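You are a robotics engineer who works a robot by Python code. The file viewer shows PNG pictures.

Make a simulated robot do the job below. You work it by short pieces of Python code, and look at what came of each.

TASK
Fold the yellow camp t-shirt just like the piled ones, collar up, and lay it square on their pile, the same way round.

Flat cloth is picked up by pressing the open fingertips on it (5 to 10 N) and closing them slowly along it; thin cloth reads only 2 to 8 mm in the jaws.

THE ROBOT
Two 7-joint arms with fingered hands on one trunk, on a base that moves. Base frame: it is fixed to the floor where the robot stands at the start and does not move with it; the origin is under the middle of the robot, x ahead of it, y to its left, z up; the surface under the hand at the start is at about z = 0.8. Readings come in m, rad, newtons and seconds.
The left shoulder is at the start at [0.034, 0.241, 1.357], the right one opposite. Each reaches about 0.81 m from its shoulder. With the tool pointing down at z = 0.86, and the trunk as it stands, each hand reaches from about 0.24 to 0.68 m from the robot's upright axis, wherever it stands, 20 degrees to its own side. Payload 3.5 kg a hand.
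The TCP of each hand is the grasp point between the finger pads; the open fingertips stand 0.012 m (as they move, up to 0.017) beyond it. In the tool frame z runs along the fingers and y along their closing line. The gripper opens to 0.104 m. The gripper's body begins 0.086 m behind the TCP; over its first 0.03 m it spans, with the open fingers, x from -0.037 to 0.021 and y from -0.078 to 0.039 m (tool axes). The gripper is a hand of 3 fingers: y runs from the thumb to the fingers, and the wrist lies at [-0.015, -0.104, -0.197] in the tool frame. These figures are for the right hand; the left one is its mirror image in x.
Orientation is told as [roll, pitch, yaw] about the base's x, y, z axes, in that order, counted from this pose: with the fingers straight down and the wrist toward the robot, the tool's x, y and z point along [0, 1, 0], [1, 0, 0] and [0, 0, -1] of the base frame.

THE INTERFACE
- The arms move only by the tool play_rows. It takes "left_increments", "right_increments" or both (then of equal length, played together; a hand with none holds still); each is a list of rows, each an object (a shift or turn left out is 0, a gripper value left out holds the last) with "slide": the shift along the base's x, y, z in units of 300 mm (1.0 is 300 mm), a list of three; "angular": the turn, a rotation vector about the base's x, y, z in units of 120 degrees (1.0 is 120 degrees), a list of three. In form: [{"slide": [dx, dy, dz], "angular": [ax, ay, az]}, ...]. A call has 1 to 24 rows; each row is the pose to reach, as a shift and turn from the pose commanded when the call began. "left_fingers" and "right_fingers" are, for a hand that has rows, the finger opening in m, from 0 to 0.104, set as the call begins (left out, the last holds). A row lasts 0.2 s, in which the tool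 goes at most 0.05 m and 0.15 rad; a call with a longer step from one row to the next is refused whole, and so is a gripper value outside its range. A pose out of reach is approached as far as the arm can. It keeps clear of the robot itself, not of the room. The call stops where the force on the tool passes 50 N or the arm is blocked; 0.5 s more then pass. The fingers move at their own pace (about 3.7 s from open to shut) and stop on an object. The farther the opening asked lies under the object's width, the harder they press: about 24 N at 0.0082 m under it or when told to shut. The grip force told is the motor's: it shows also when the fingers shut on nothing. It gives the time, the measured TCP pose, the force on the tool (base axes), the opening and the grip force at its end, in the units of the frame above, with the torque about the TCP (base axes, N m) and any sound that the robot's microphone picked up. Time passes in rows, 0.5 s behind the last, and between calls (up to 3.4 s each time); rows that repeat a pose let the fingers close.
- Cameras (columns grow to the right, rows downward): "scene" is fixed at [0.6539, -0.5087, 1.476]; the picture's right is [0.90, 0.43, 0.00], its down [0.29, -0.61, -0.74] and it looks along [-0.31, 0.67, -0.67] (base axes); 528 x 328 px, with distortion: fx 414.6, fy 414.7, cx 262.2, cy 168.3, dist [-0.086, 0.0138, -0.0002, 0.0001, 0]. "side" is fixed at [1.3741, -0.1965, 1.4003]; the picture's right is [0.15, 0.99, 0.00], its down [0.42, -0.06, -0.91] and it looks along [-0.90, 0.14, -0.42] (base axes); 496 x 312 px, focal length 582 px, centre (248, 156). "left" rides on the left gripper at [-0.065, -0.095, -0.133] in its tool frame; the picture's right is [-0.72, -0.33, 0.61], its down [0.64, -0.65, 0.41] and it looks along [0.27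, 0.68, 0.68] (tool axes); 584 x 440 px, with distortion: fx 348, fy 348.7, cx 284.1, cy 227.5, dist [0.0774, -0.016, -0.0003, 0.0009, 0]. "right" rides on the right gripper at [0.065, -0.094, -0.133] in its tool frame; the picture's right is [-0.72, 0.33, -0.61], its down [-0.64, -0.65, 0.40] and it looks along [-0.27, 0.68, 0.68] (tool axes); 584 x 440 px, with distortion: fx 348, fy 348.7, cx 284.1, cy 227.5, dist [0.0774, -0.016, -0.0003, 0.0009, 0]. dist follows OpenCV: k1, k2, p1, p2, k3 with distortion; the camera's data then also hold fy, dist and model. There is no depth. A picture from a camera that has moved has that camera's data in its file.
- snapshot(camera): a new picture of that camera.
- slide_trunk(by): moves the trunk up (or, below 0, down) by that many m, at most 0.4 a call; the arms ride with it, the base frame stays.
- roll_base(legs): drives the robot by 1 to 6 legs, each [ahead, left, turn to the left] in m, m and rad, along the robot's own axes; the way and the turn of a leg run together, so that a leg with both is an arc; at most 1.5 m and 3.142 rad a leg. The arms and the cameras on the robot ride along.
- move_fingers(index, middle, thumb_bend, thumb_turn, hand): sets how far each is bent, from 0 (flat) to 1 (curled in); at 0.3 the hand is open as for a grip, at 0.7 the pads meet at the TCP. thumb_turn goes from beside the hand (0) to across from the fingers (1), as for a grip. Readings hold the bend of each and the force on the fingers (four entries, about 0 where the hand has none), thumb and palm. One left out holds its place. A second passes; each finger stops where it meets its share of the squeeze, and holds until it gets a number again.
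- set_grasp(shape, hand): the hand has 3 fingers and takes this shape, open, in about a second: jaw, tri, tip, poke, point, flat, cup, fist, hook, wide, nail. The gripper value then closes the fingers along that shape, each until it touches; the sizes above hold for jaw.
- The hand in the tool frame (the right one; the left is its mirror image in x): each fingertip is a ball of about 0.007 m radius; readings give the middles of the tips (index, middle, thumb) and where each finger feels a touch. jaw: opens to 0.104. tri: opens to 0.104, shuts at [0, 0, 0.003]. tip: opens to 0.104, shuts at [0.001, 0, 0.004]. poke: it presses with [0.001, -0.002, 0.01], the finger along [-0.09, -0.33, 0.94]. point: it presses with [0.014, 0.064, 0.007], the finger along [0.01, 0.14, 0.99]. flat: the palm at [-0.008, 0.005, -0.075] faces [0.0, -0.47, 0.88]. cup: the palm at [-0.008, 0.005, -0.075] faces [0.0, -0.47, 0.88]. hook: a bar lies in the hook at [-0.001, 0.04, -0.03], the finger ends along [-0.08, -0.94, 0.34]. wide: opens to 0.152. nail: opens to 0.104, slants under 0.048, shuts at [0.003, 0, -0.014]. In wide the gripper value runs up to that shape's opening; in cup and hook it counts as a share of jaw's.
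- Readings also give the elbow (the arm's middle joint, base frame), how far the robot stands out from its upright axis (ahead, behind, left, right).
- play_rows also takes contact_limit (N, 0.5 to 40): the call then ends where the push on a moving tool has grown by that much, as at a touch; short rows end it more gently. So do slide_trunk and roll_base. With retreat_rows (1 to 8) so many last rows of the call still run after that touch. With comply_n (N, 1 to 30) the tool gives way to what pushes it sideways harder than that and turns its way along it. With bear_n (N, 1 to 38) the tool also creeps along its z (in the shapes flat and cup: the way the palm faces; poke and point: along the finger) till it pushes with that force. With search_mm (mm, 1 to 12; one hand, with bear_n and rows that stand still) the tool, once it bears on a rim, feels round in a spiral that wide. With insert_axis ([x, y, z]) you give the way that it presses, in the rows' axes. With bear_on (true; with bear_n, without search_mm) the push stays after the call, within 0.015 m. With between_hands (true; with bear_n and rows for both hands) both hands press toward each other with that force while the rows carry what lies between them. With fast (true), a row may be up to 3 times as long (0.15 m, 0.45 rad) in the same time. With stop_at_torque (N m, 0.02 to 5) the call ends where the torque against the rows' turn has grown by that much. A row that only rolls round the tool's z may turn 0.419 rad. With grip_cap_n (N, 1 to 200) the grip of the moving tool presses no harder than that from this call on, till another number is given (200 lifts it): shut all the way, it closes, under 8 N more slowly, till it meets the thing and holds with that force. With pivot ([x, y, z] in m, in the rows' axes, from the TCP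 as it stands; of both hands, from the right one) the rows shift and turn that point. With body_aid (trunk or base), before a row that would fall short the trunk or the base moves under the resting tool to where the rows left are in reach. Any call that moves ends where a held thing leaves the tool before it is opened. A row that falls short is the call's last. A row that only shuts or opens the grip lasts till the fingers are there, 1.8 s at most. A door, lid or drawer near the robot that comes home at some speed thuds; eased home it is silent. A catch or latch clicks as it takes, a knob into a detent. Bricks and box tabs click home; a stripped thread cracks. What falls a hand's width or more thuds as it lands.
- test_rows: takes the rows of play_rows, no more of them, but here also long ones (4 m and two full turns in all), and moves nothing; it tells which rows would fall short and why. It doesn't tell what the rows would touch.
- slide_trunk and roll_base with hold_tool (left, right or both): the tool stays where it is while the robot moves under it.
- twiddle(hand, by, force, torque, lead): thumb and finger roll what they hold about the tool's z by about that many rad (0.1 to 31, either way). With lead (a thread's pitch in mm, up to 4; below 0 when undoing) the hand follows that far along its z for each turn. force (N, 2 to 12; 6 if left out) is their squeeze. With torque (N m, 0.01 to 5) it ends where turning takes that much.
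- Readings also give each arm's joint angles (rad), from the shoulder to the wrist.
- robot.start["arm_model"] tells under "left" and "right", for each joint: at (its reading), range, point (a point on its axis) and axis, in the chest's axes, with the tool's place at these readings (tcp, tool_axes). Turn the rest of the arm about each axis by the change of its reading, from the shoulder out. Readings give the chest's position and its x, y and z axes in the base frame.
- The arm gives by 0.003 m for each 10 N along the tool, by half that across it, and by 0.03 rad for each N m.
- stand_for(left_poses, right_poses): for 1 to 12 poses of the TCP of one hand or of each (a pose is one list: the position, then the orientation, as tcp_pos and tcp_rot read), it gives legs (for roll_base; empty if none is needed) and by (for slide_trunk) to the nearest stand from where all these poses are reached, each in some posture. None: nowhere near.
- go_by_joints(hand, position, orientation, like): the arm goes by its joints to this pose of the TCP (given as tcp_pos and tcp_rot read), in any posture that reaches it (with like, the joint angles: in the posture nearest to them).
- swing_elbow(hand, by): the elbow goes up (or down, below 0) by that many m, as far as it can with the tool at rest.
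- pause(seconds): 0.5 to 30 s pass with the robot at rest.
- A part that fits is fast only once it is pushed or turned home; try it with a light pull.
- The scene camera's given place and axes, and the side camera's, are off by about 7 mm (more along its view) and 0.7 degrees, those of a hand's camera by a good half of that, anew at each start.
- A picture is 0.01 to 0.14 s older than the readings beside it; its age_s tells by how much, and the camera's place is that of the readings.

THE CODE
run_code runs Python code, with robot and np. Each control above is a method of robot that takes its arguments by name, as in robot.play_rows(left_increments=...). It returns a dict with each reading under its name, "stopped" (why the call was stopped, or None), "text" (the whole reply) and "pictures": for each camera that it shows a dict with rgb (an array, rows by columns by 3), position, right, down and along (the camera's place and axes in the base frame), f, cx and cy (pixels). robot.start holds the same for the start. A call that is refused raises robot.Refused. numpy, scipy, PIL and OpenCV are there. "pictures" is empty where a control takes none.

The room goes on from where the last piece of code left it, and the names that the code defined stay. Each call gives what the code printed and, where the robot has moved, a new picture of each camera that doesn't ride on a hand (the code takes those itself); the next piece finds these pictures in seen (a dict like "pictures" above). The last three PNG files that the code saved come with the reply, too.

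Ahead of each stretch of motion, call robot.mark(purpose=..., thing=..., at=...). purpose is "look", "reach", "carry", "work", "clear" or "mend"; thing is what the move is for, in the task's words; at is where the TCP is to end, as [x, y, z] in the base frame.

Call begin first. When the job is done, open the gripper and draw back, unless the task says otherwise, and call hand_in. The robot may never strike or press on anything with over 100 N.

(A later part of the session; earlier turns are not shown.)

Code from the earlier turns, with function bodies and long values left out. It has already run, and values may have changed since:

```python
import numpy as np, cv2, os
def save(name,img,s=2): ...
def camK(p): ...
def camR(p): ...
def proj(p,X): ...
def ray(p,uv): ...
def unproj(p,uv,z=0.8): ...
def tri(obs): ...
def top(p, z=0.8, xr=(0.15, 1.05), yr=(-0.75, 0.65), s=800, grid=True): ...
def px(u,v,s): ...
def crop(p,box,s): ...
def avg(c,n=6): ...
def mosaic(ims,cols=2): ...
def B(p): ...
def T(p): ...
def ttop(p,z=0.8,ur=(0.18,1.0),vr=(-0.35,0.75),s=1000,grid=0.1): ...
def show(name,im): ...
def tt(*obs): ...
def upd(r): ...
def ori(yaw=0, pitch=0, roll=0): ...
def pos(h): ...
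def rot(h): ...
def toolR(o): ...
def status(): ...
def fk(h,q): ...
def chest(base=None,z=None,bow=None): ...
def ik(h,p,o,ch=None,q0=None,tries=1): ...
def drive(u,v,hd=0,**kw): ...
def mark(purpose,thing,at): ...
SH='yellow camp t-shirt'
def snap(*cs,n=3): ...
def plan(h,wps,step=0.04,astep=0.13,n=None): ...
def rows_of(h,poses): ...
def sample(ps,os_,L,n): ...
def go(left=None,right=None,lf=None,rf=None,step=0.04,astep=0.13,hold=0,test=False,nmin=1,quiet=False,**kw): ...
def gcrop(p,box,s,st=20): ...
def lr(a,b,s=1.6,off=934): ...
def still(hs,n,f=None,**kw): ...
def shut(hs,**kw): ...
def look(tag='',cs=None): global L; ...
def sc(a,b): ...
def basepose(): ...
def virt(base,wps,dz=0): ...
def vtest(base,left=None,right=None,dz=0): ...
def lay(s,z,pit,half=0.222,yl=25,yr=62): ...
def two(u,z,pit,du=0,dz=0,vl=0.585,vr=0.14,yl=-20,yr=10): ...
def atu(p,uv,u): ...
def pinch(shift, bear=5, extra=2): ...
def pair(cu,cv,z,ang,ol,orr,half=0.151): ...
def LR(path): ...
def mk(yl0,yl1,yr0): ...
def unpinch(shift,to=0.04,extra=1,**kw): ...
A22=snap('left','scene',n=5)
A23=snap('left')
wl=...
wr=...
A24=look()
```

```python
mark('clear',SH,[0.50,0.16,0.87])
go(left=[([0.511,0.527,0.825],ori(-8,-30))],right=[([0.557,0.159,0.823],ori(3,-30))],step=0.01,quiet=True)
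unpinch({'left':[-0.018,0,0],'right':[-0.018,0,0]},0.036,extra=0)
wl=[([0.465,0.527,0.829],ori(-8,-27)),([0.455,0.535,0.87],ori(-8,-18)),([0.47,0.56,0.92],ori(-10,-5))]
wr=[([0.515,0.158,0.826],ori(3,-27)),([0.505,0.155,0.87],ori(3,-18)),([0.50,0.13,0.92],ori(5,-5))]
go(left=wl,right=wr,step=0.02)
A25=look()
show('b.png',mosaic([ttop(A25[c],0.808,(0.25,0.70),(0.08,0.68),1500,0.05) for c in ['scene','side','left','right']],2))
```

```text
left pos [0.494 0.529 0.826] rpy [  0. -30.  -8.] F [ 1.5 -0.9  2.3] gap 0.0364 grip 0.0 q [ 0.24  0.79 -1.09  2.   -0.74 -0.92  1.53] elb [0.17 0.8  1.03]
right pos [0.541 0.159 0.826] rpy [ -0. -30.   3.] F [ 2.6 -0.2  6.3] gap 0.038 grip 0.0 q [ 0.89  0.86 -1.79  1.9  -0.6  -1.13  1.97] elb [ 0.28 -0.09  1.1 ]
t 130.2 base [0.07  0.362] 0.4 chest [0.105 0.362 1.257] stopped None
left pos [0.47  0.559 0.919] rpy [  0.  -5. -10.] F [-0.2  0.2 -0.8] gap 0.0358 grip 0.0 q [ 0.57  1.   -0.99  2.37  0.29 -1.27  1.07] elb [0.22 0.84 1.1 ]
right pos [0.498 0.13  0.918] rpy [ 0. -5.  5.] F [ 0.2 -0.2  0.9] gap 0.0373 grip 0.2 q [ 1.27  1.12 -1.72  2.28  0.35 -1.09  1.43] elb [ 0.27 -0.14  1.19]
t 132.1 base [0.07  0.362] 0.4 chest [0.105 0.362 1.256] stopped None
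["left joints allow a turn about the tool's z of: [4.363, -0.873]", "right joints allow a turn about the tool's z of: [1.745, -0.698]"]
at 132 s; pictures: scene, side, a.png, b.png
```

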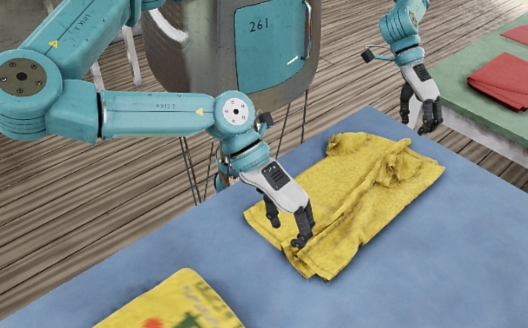

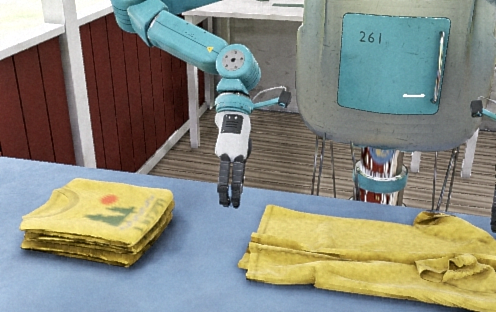

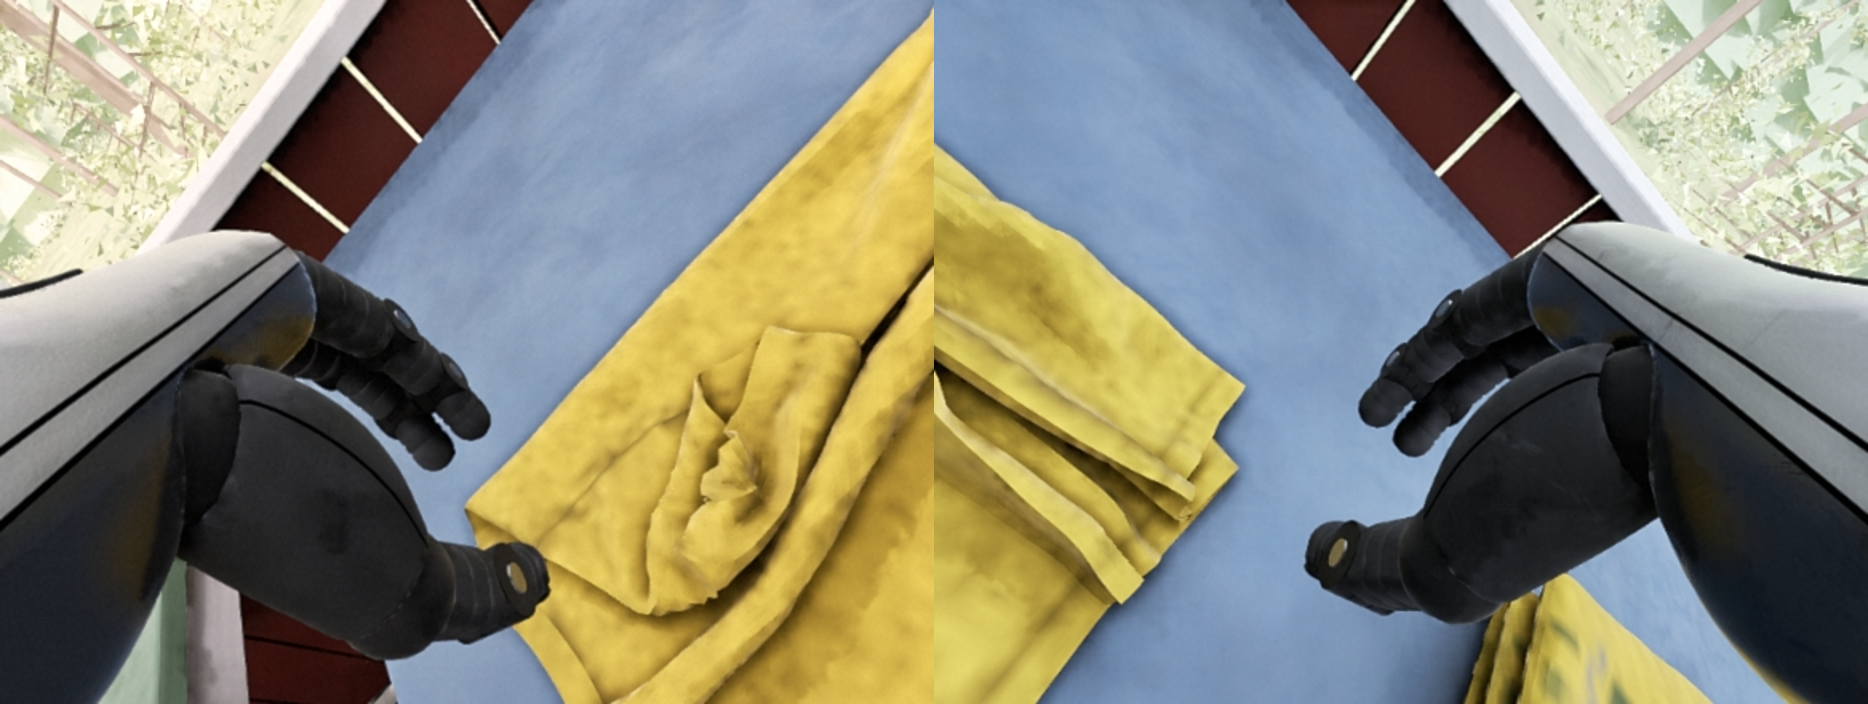

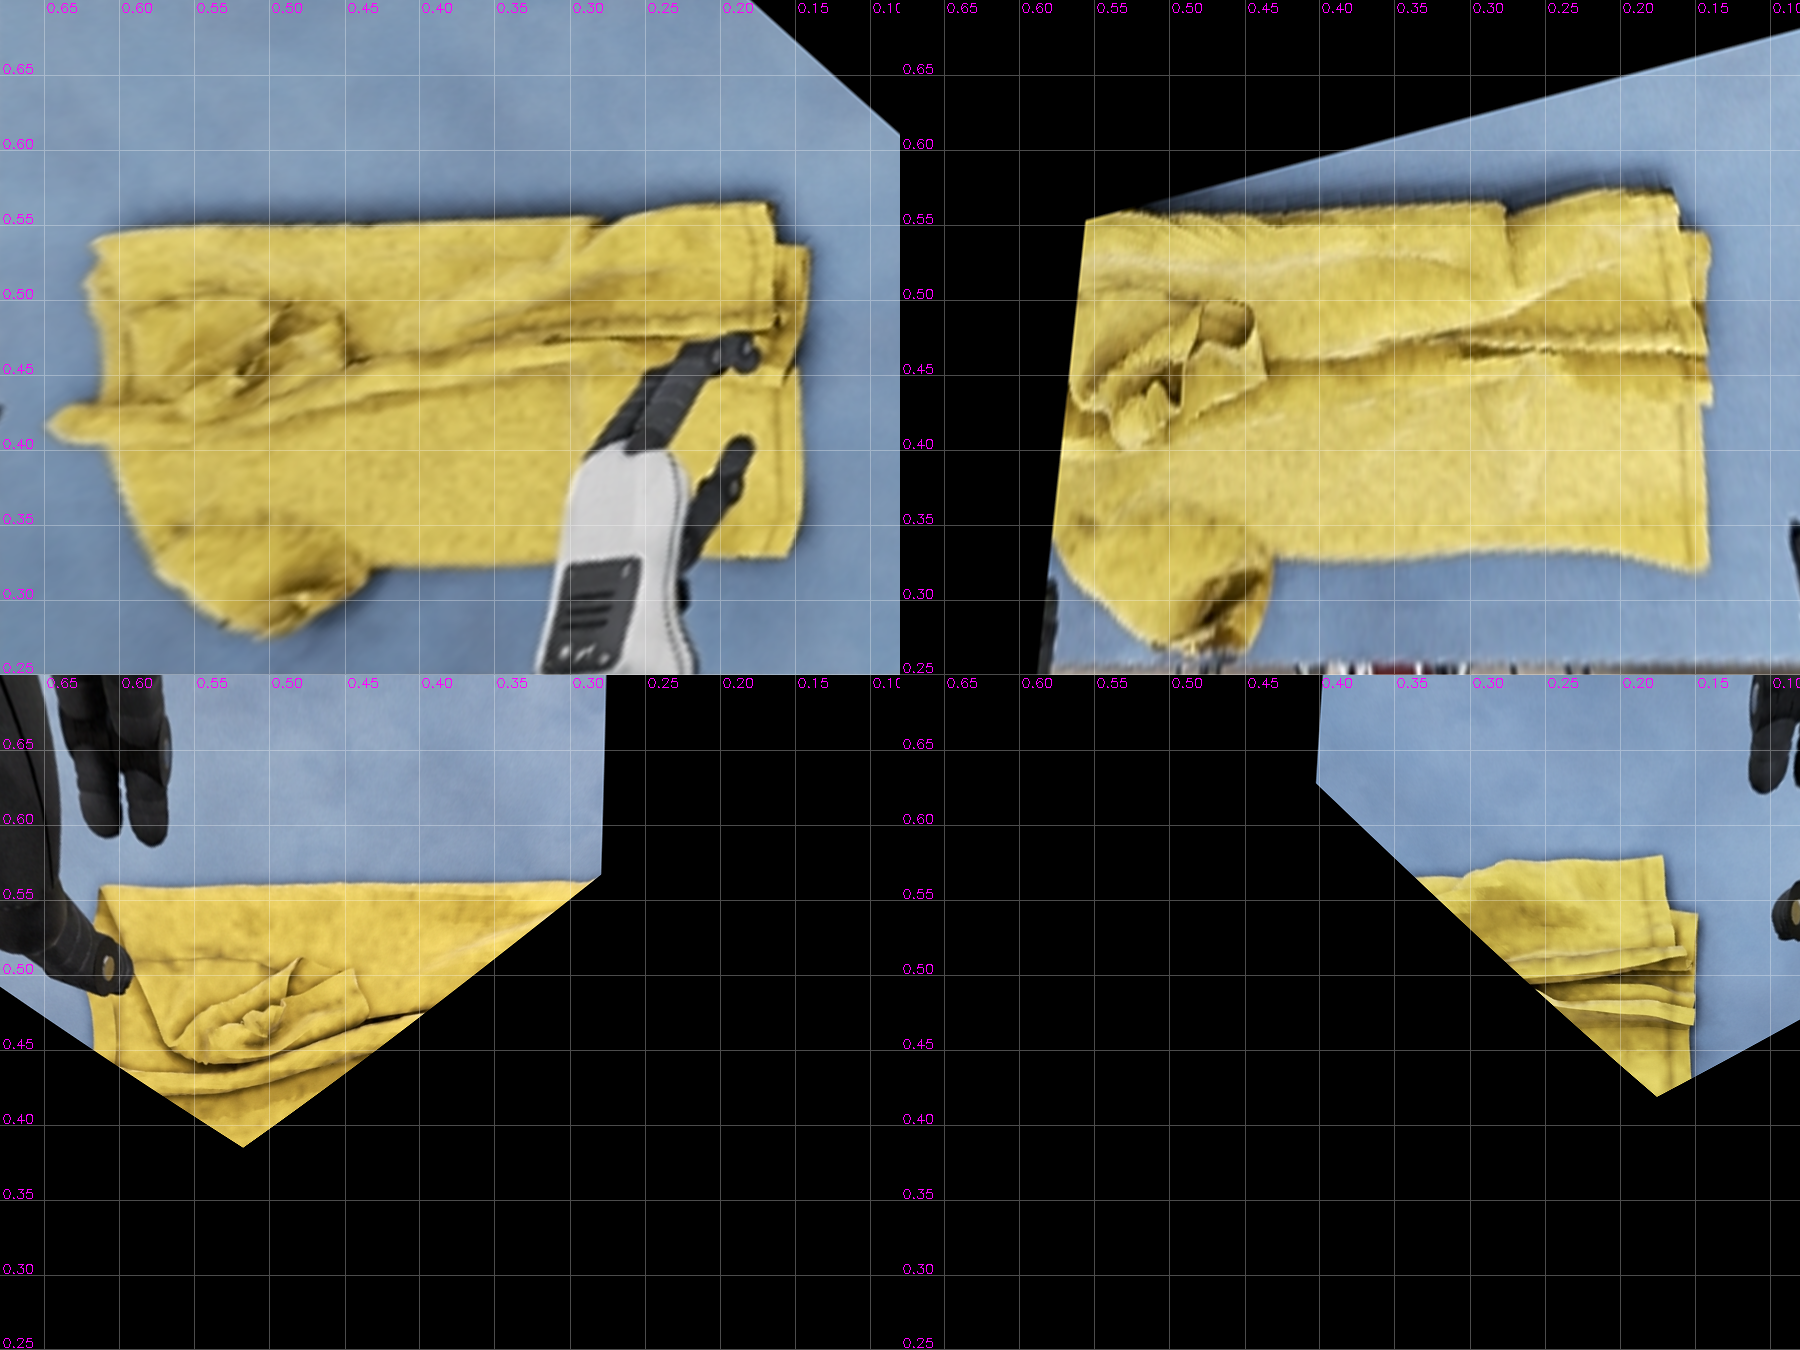

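```python
A25=snap(n=5)
show('a.png',mosaic([gcrop(A25['left'],(380,180,584,410),4),gcrop(A25['side'],(405,240,496,300),10,10)]))
show('b.png',mosaic([gcrop(A25['right'],(0,200,230,400),4),gcrop(A25['side'],(230,225,340,300),8,10)]))
show('c.png',mosaic([gcrop(A25['scene'],(315,120,455,200),7,10),gcrop(A25['side'],(405,200,496,260),10,10)]))
```

```text
at 132 s; pictures: a.png, b.png, c.png
```

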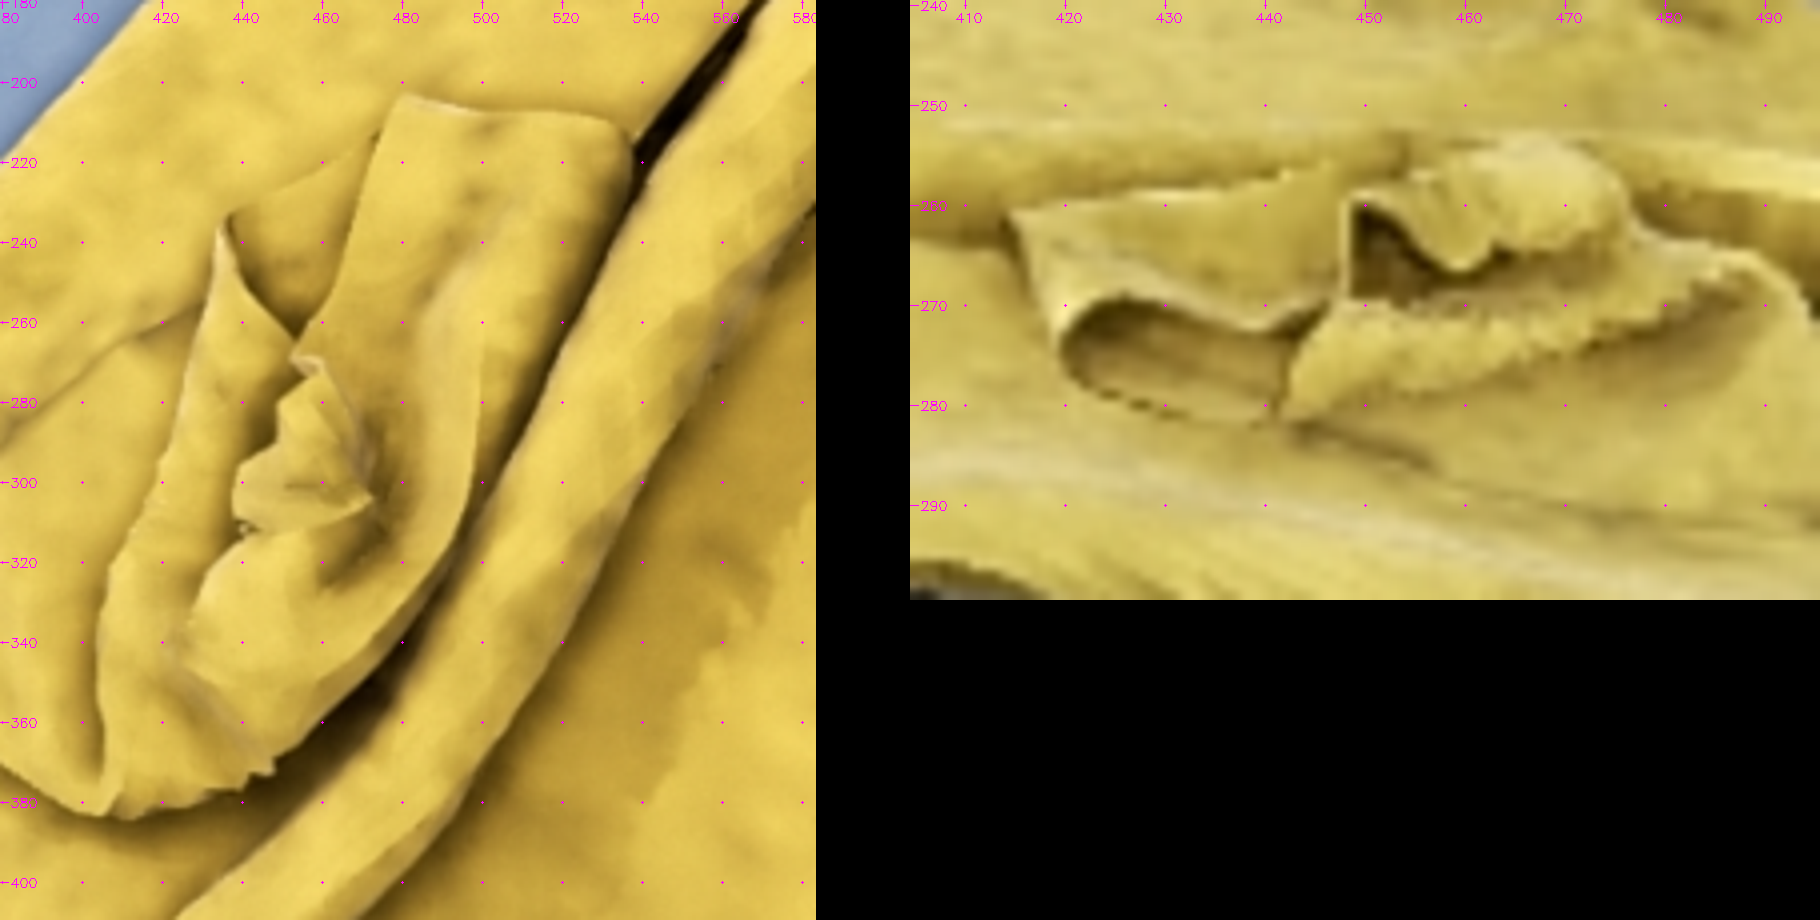

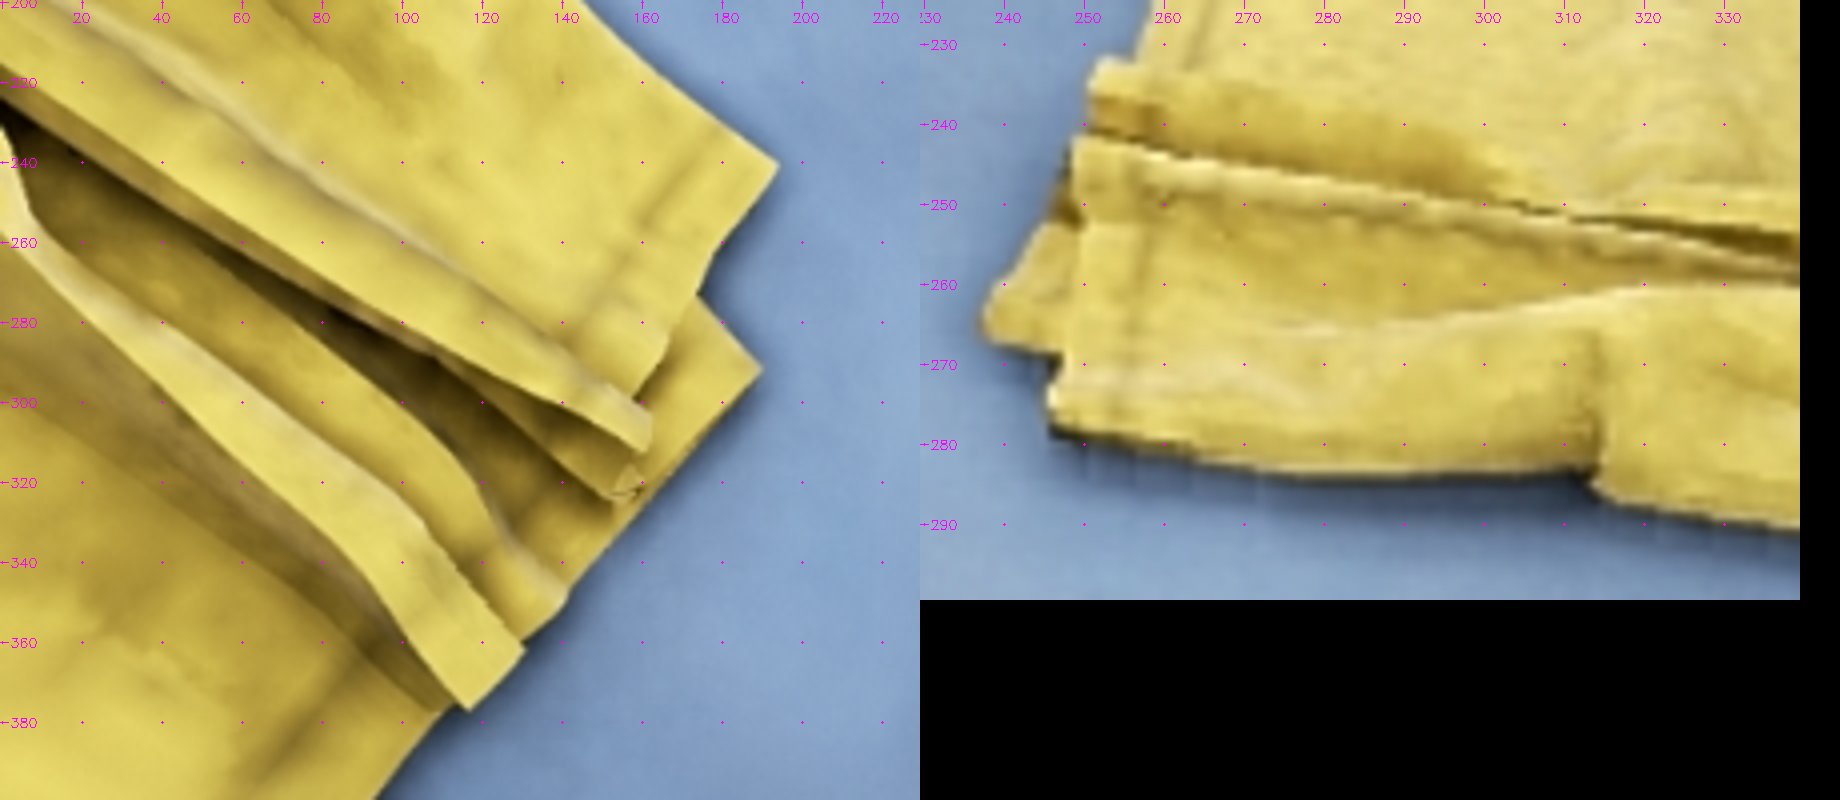

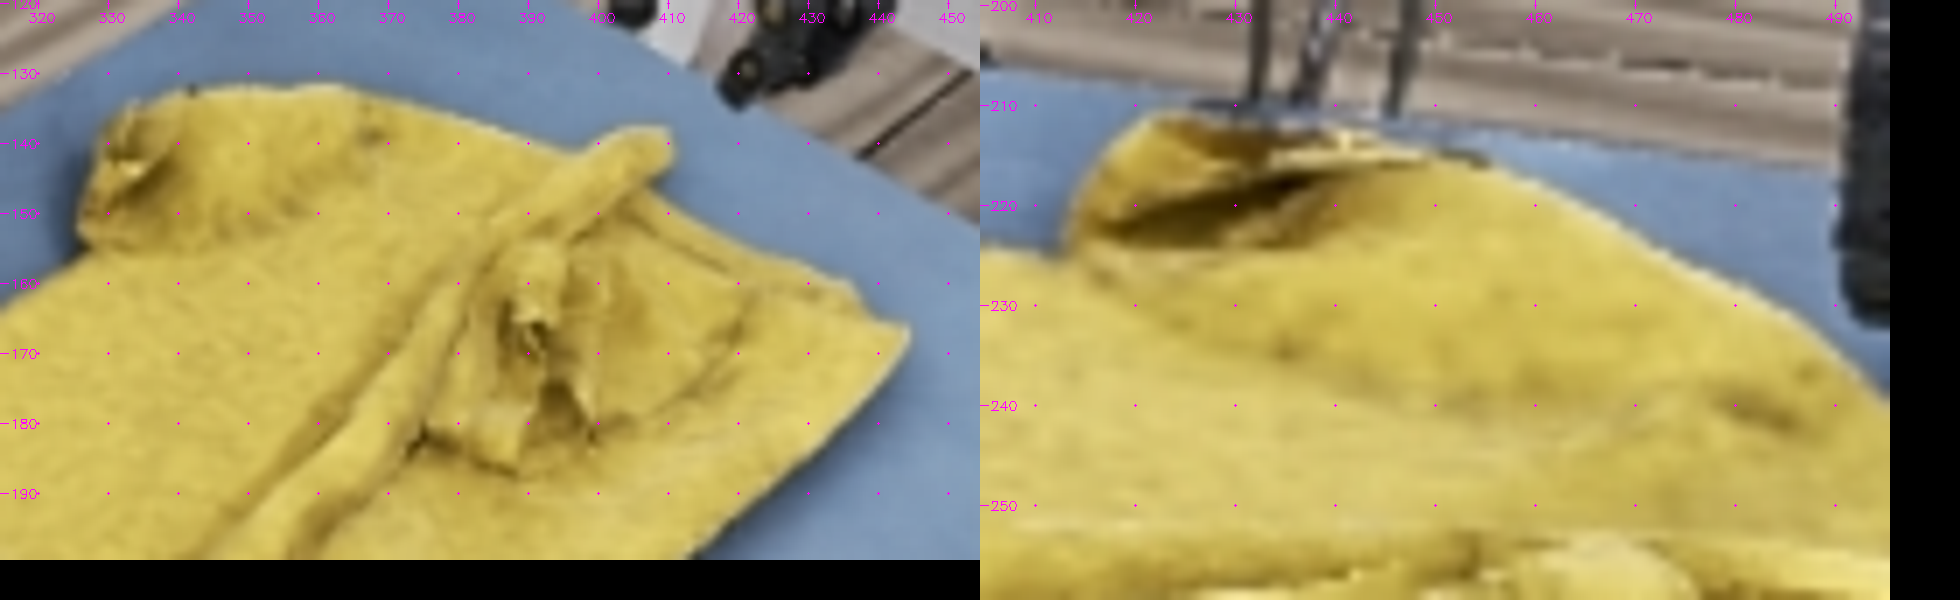

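```python
l_,s_,c_,r_=A25['left'],A25['side'],A25['scene'],A25['right']
print('P1',tt((l_,[435,235]),(s_,[442,281])))
print('P2',tt((l_,[480,204]),(s_,[420,274])))
print('crumple top',tt((l_,[457,270]),(s_,[449,260])))
print('armpit bend',tt((l_,[534,212]),(s_,[415,261])))
print('top bend',tt((l_,[406,382]),(s_,[490,266])))
print('hem front fold',tt((r_,[194,241]),(s_,[246,276])))
print('hem back fold',tt((r_,[189,291]),(s_,[238,265])))
print('hem pleat',tt((r_,[162,308]),(s_,[249,243])))
print('ridge',tt((r_,[124,369]),(s_,[251,233])))
for z in(0.812,0.825):
    print(z,np.round(T(unproj(l_,[[435,235],[480,204],[457,270],[447,372],[406,382],[420,300],[500,290]],z)),3)[:,:2].tolist())
```

```text
P1 (array([0.506, 0.48 , 0.816]), array([0.002, 0.002]))
P2 (array([0.498, 0.445, 0.817]), array([0.002, 0.002]))
crumple top (array([0.468, 0.491, 0.832]), array([0.002, 0.002]))
armpit bend (array([0.468, 0.437, 0.82 ]), array([0.002, 0.002]))
top bend (array([0.447, 0.56 , 0.82 ]), array([0.003, 0.003]))
hem front fold (array([0.575, 0.169, 0.815]), array([0.003, 0.003]))
hem back fold (array([0.541, 0.146, 0.809]), array([0.003, 0.003]))
hem pleat (array([0.504, 0.156, 0.832]), array([0.004, 0.004]))
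ridge (array([0.466, 0.15 , 0.828]), array([0.004, 0.004]))
0.812 [[0.509, 0.481], [0.502, 0.446], [0.479, 0.491], [0.439, 0.542], [0.451, 0.565], [0.482, 0.522], [0.452, 0.486]]
0.825 [[0.5, 0.483], [0.493, 0.45], [0.472, 0.493], [0.434, 0.541], [0.445, 0.562], [0.475, 0.522], [0.447, 0.487]]
at 132 s; pictures: none, as the robot has not moved
```

```python
mark('mend',SH,[0.488,0.487,0.826])
go(left=[([0.488,0.49,0.86],ori(-5,0)),([0.488,0.487,0.8265],ori(-5,0))],right=[([0.504,0.17,0.86],ori(0,0)),([0.504,0.172,0.8285],ori(0,0))],lf=0.036,rf=0.028,step=0.018,quiet=True)
pinch({'left':[0,0,0],'right':[0,0,0]},bear=None)
mark('mend',SH,[0.425,0.49,0.835])
go(left=[([0.475,0.488,0.848],ori(-5,0)),([0.445,0.49,0.85],ori(-5,0)),([0.425,0.49,0.84],ori(-5,0))],right=[([0.498,0.172,0.838],None),([0.487,0.172,0.838],None),([0.478,0.172,0.835],None)],step=0.012)
A26=look()
show('b.png',mosaic([ttop(A26[c],0.808,(0.25,0.65),(0.08,0.68),1500,0.05) for c in ['scene','side']],2))
```

```text
left pos [0.488 0.487 0.826] rpy [-0.  0. -5.] F [ 0.3  0.5 -0.3] gap 0.0 grip 23.9 q [ 0.56  0.63 -1.12  2.01  0.12 -1.32  1.12] elb [0.25 0.76 1.03]
right pos [0.505 0.172 0.828] rpy [ 0. -0. -0.] F [ 0.1 -0.4  0.7] gap 0.0 grip 24.5 q [ 1.11  0.84 -1.76  2.01  0.25 -1.14  1.6 ] elb [ 0.31 -0.08  1.14]
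t 138.6 base [0.07  0.362] 0.4 chest [0.105 0.362 1.257] stopped None
left pos [0.424 0.49  0.84 ] rpy [-0.  0. -5.] F [ 0.8  0.6 -0.8] gap 0.0 grip 24.1 q [ 0.46  0.7  -1.17  2.23  0.01 -1.44  1.2 ] elb [0.23 0.78 1.03]
right pos [0.478 0.172 0.835] rpy [ 0. -0. -0.] F [ 0.5 -0.3  1.1] gap 0.0 grip 24.1 q [ 1.11  0.88 -1.79  2.12  0.21 -1.21  1.64] elb [ 0.3  -0.09  1.14]
t 140.5 base [0.07  0.362] 0.4 chest [0.105 0.362 1.257] stopped None
["left joints allow a turn about the tool's z of: [4.712, -1.047]", "right joints allow a turn about the tool's z of: [1.745, -1.047]"]
at 141 s; pictures: scene, side, a.png, b.png
```

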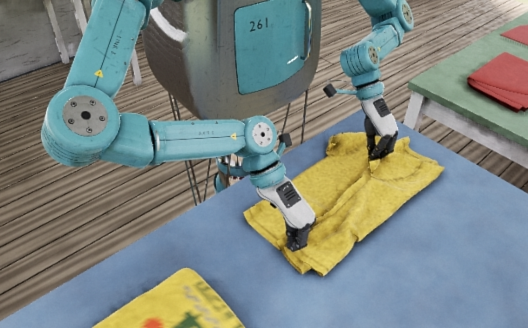

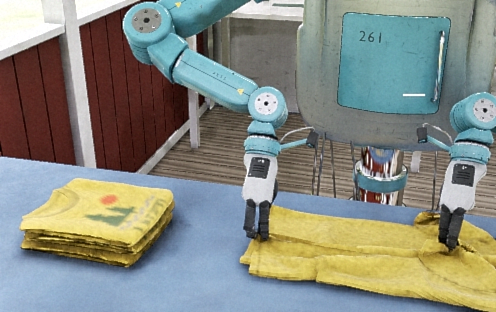

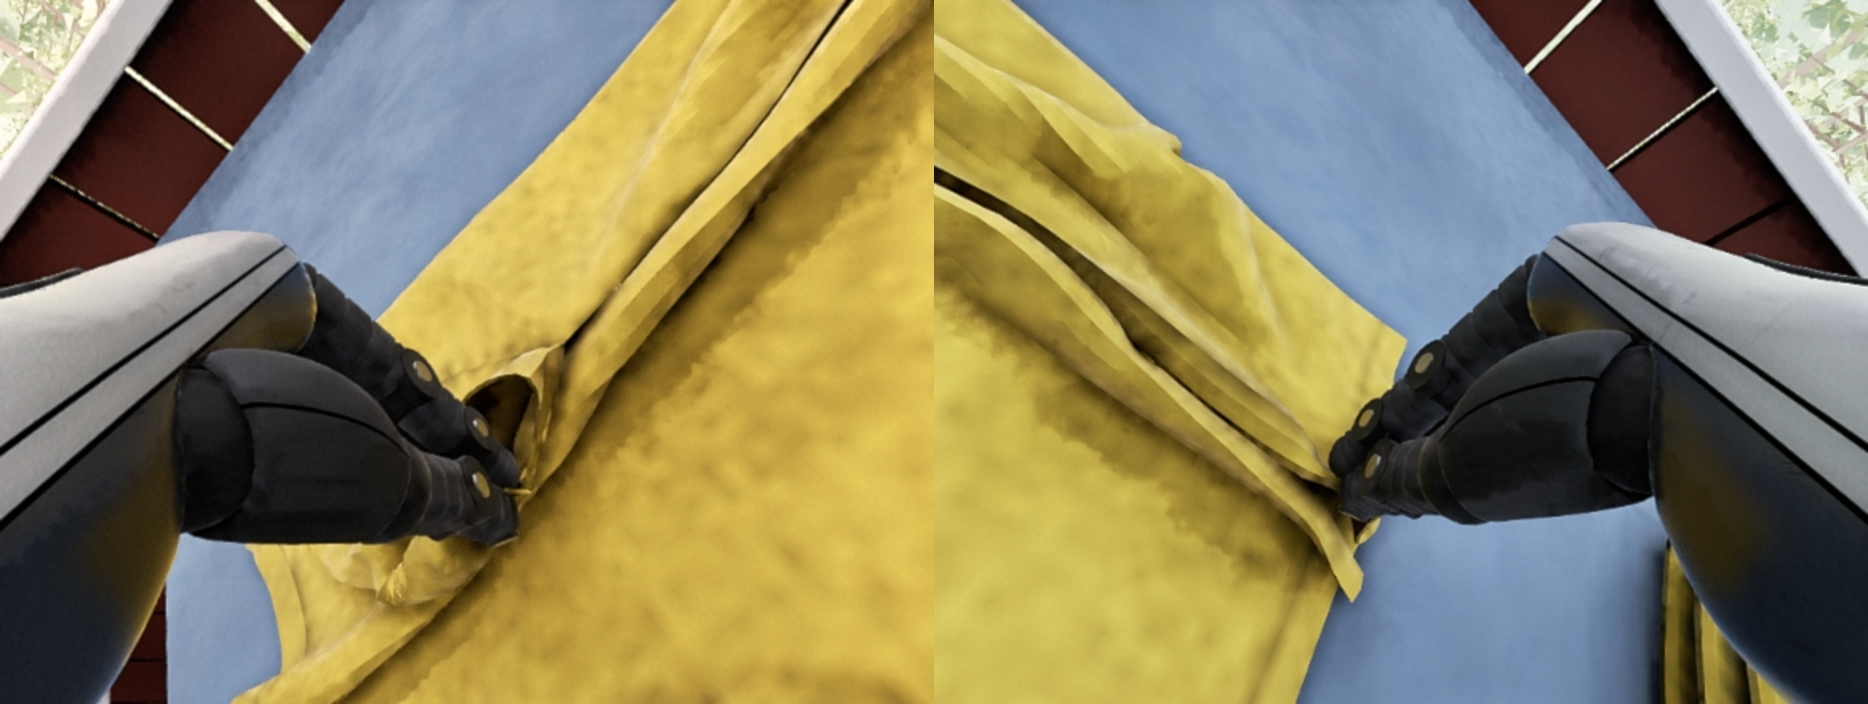

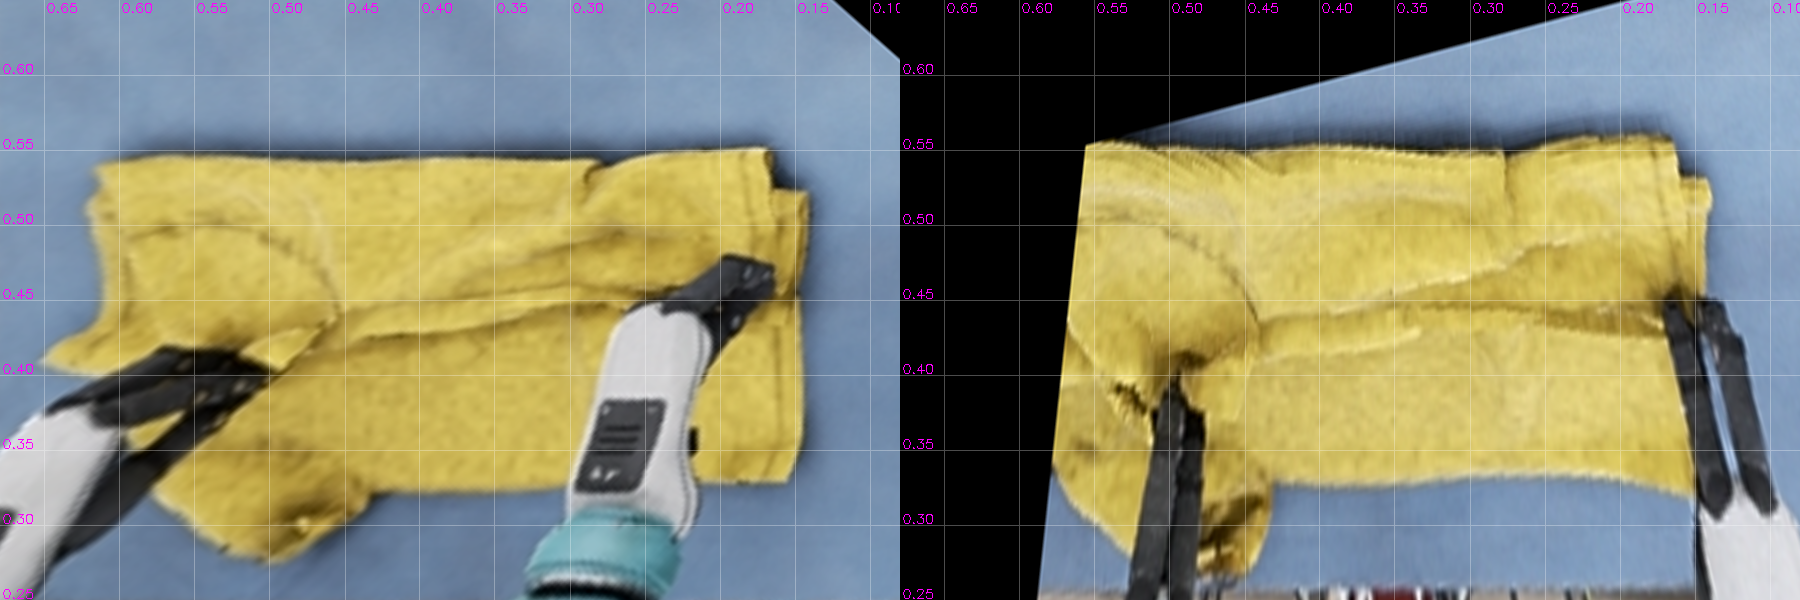

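```python
mark('clear',SH,[0.49,0.15,0.90])
unpinch({'left':[0,0,0.002],'right':[0,0,0.002]},0.022,extra=0)
go(left=[([0.424,0.49,0.875],None),([0.47,0.545,0.91],ori(-10,0))],right=[([0.478,0.17,0.87],None),([0.51,0.135,0.90],ori(3,0))],lf=0.04,rf=0.036,step=0.025,quiet=True)
mark('reach',SH,[0.335,0.165,0.815])
drive(-0.135,0.35,0);status()
A27=look()
show('b.png',mosaic([ttop(A27[c],0.808,(0.22,0.62),(0.08,0.68),1500,0.05) for c in ['scene','side','left','right']],2))
```

```text
left pos [0.424 0.49  0.842] rpy [-0.  0. -5.] F [ 0.5  0.6 -0.7] gap 0.0212 grip 0.0 q [ 0.47  0.7  -1.17  2.24  0.02 -1.44  1.2 ] elb [0.23 0.78 1.03]
right pos [0.478 0.173 0.837] rpy [ 0. -0. -0.] F [-0.1 -0.4  0.9] gap 0.0232 grip 0.0 q [ 1.11  0.88 -1.78  2.12  0.21 -1.21  1.64] elb [ 0.3  -0.09  1.14]
t 142.4 base [0.07  0.362] 0.4 chest [0.105 0.362 1.257] stopped None
left pos [0.27  0.532 0.911] rpy [  0.   0. -11.] F [0.4 0.6 0. ] gap 0.0391 grip 0.0 q [ 0.62  0.91 -1.    2.31  0.38 -1.36  1.02] elb [0.04 0.81 1.09]
right pos [0.307 0.121 0.901] rpy [0. 0. 2.] F [ 0.2 -0.6  0.7] gap 0.0358 grip 0.1 q [ 1.27  1.04 -1.71  2.17  0.46 -1.11  1.4 ] elb [ 0.08 -0.14  1.18]
t 145.8 base [-0.128  0.349] -0.3 chest [-0.097  0.35   1.258] stopped None
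at 146 s; pictures: scene, side, a.png, b.png
```

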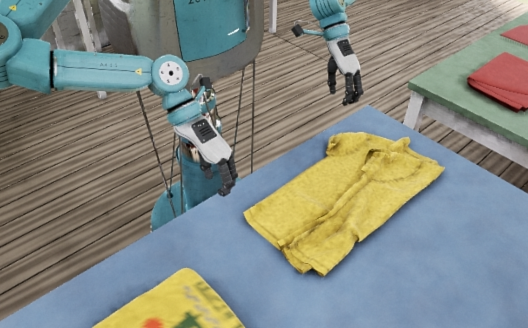

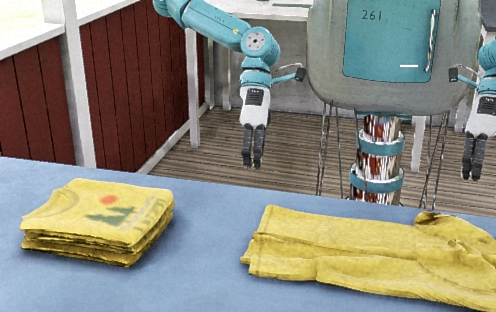

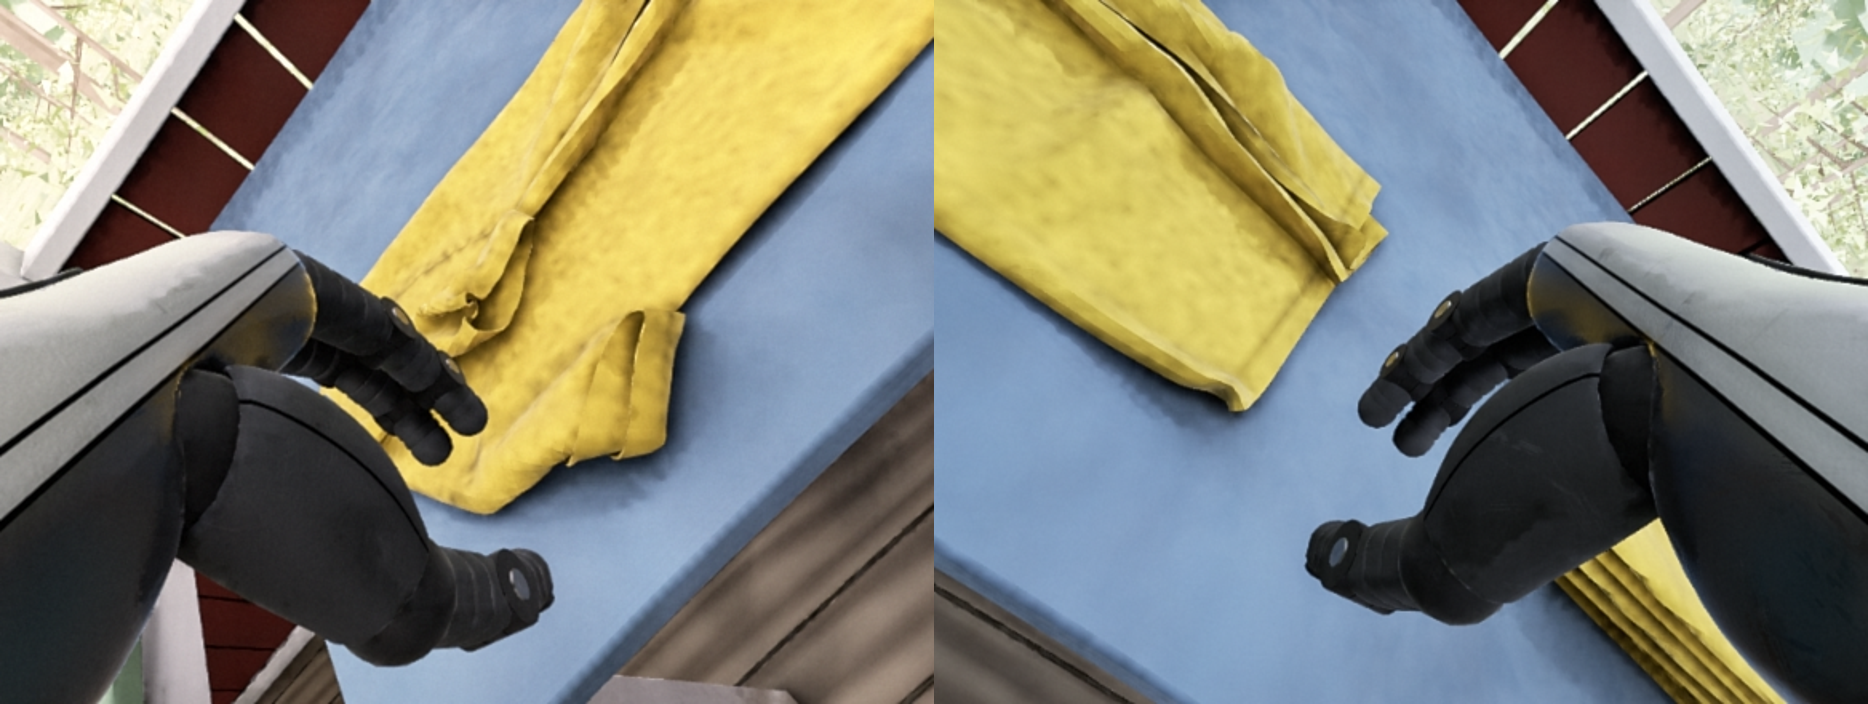

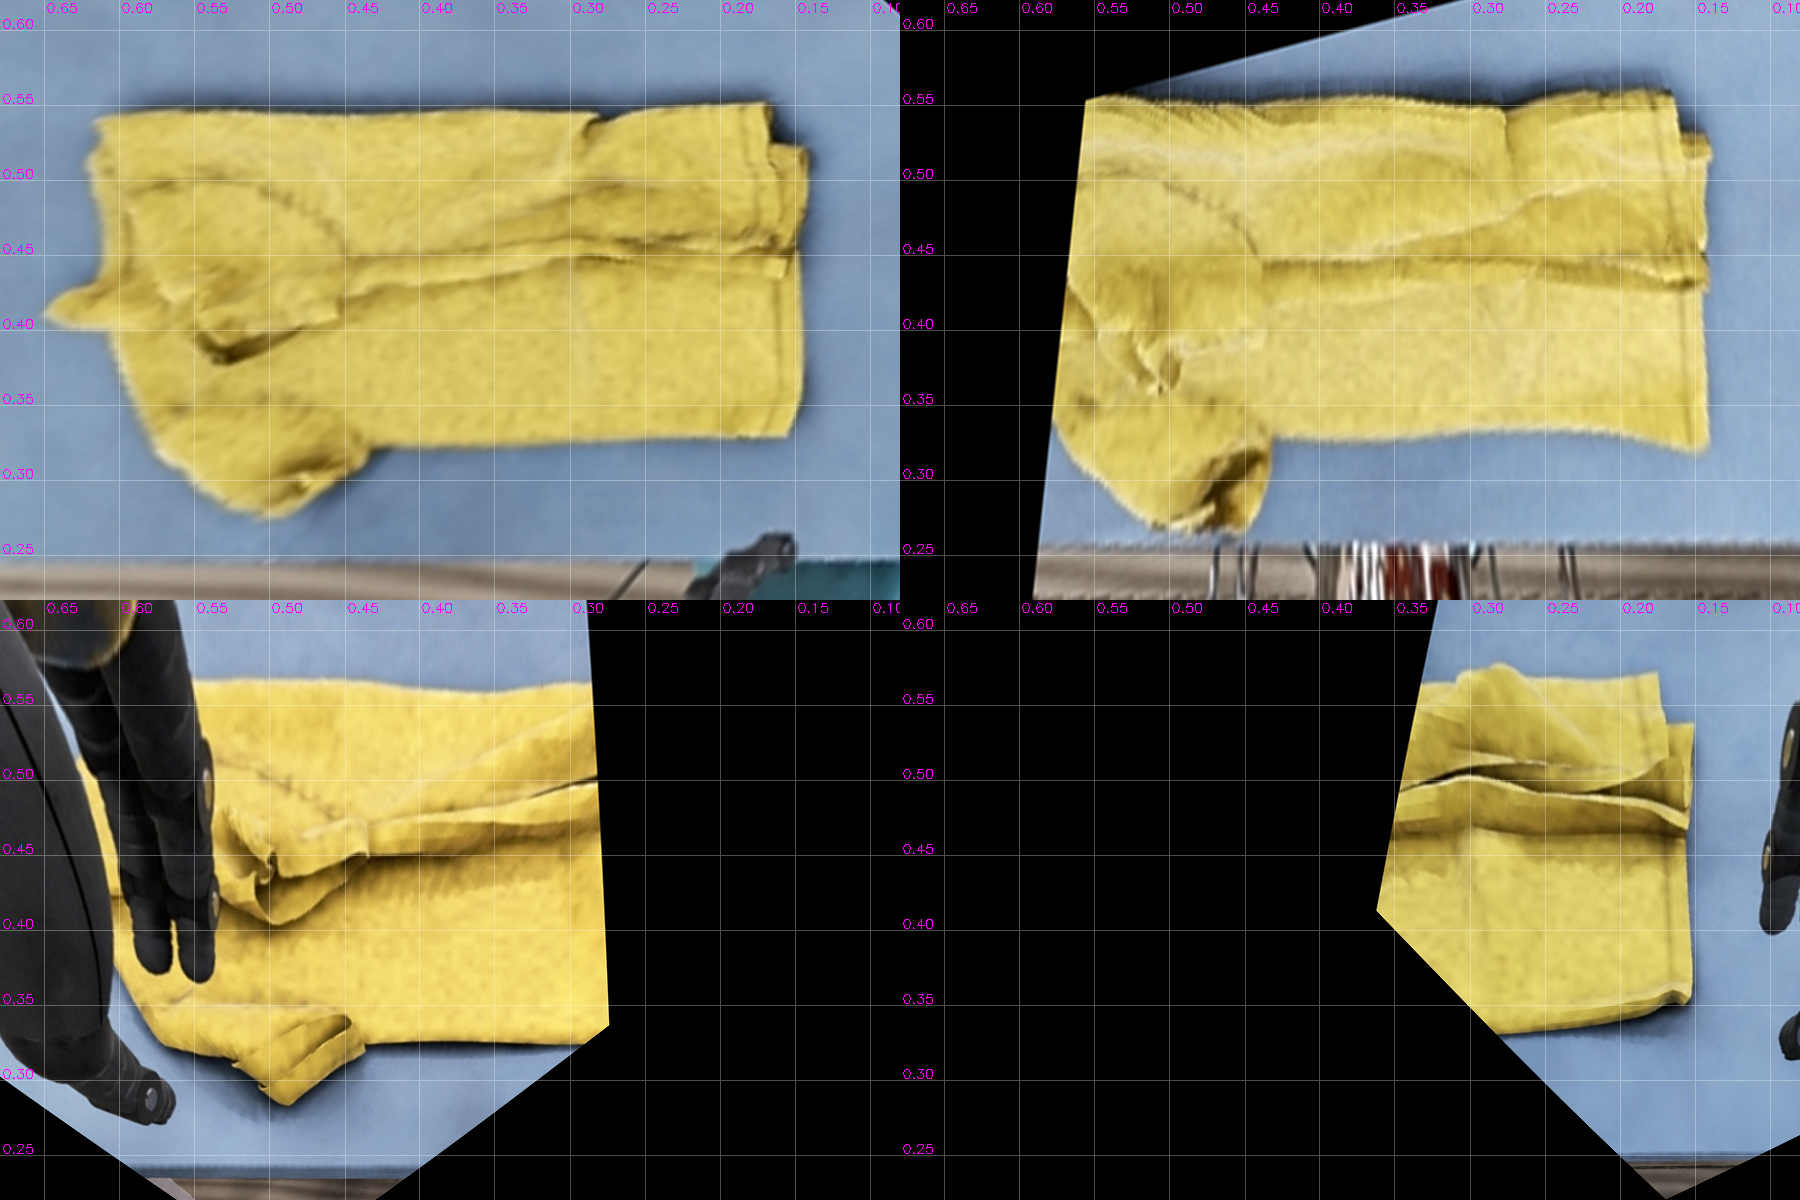

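```python
A27=snap(n=5)
show('a.png',mosaic([gcrop(A27['left'],(270,170,450,340),5),gcrop(A27['side'],(405,200,496,260),10,10)]))
show('b.png',mosaic([gcrop(A27['right'],(90,150,290,290),5),gcrop(A27['scene'],(315,120,395,170),11,10)]))
l_,s_,c_,r_=A27['left'],A27['side'],A27['scene'],A27['right']
print('hem corner',tt((r_,px(1243-934,410,1.6)),(s_,[267,205]),(c_,[244,214])))
```

```text
hem corner (array([0.345, 0.15 , 0.82 ]), array([0.005, 0.003, 0.003]))
at 146 s; pictures: a.png, b.png
```

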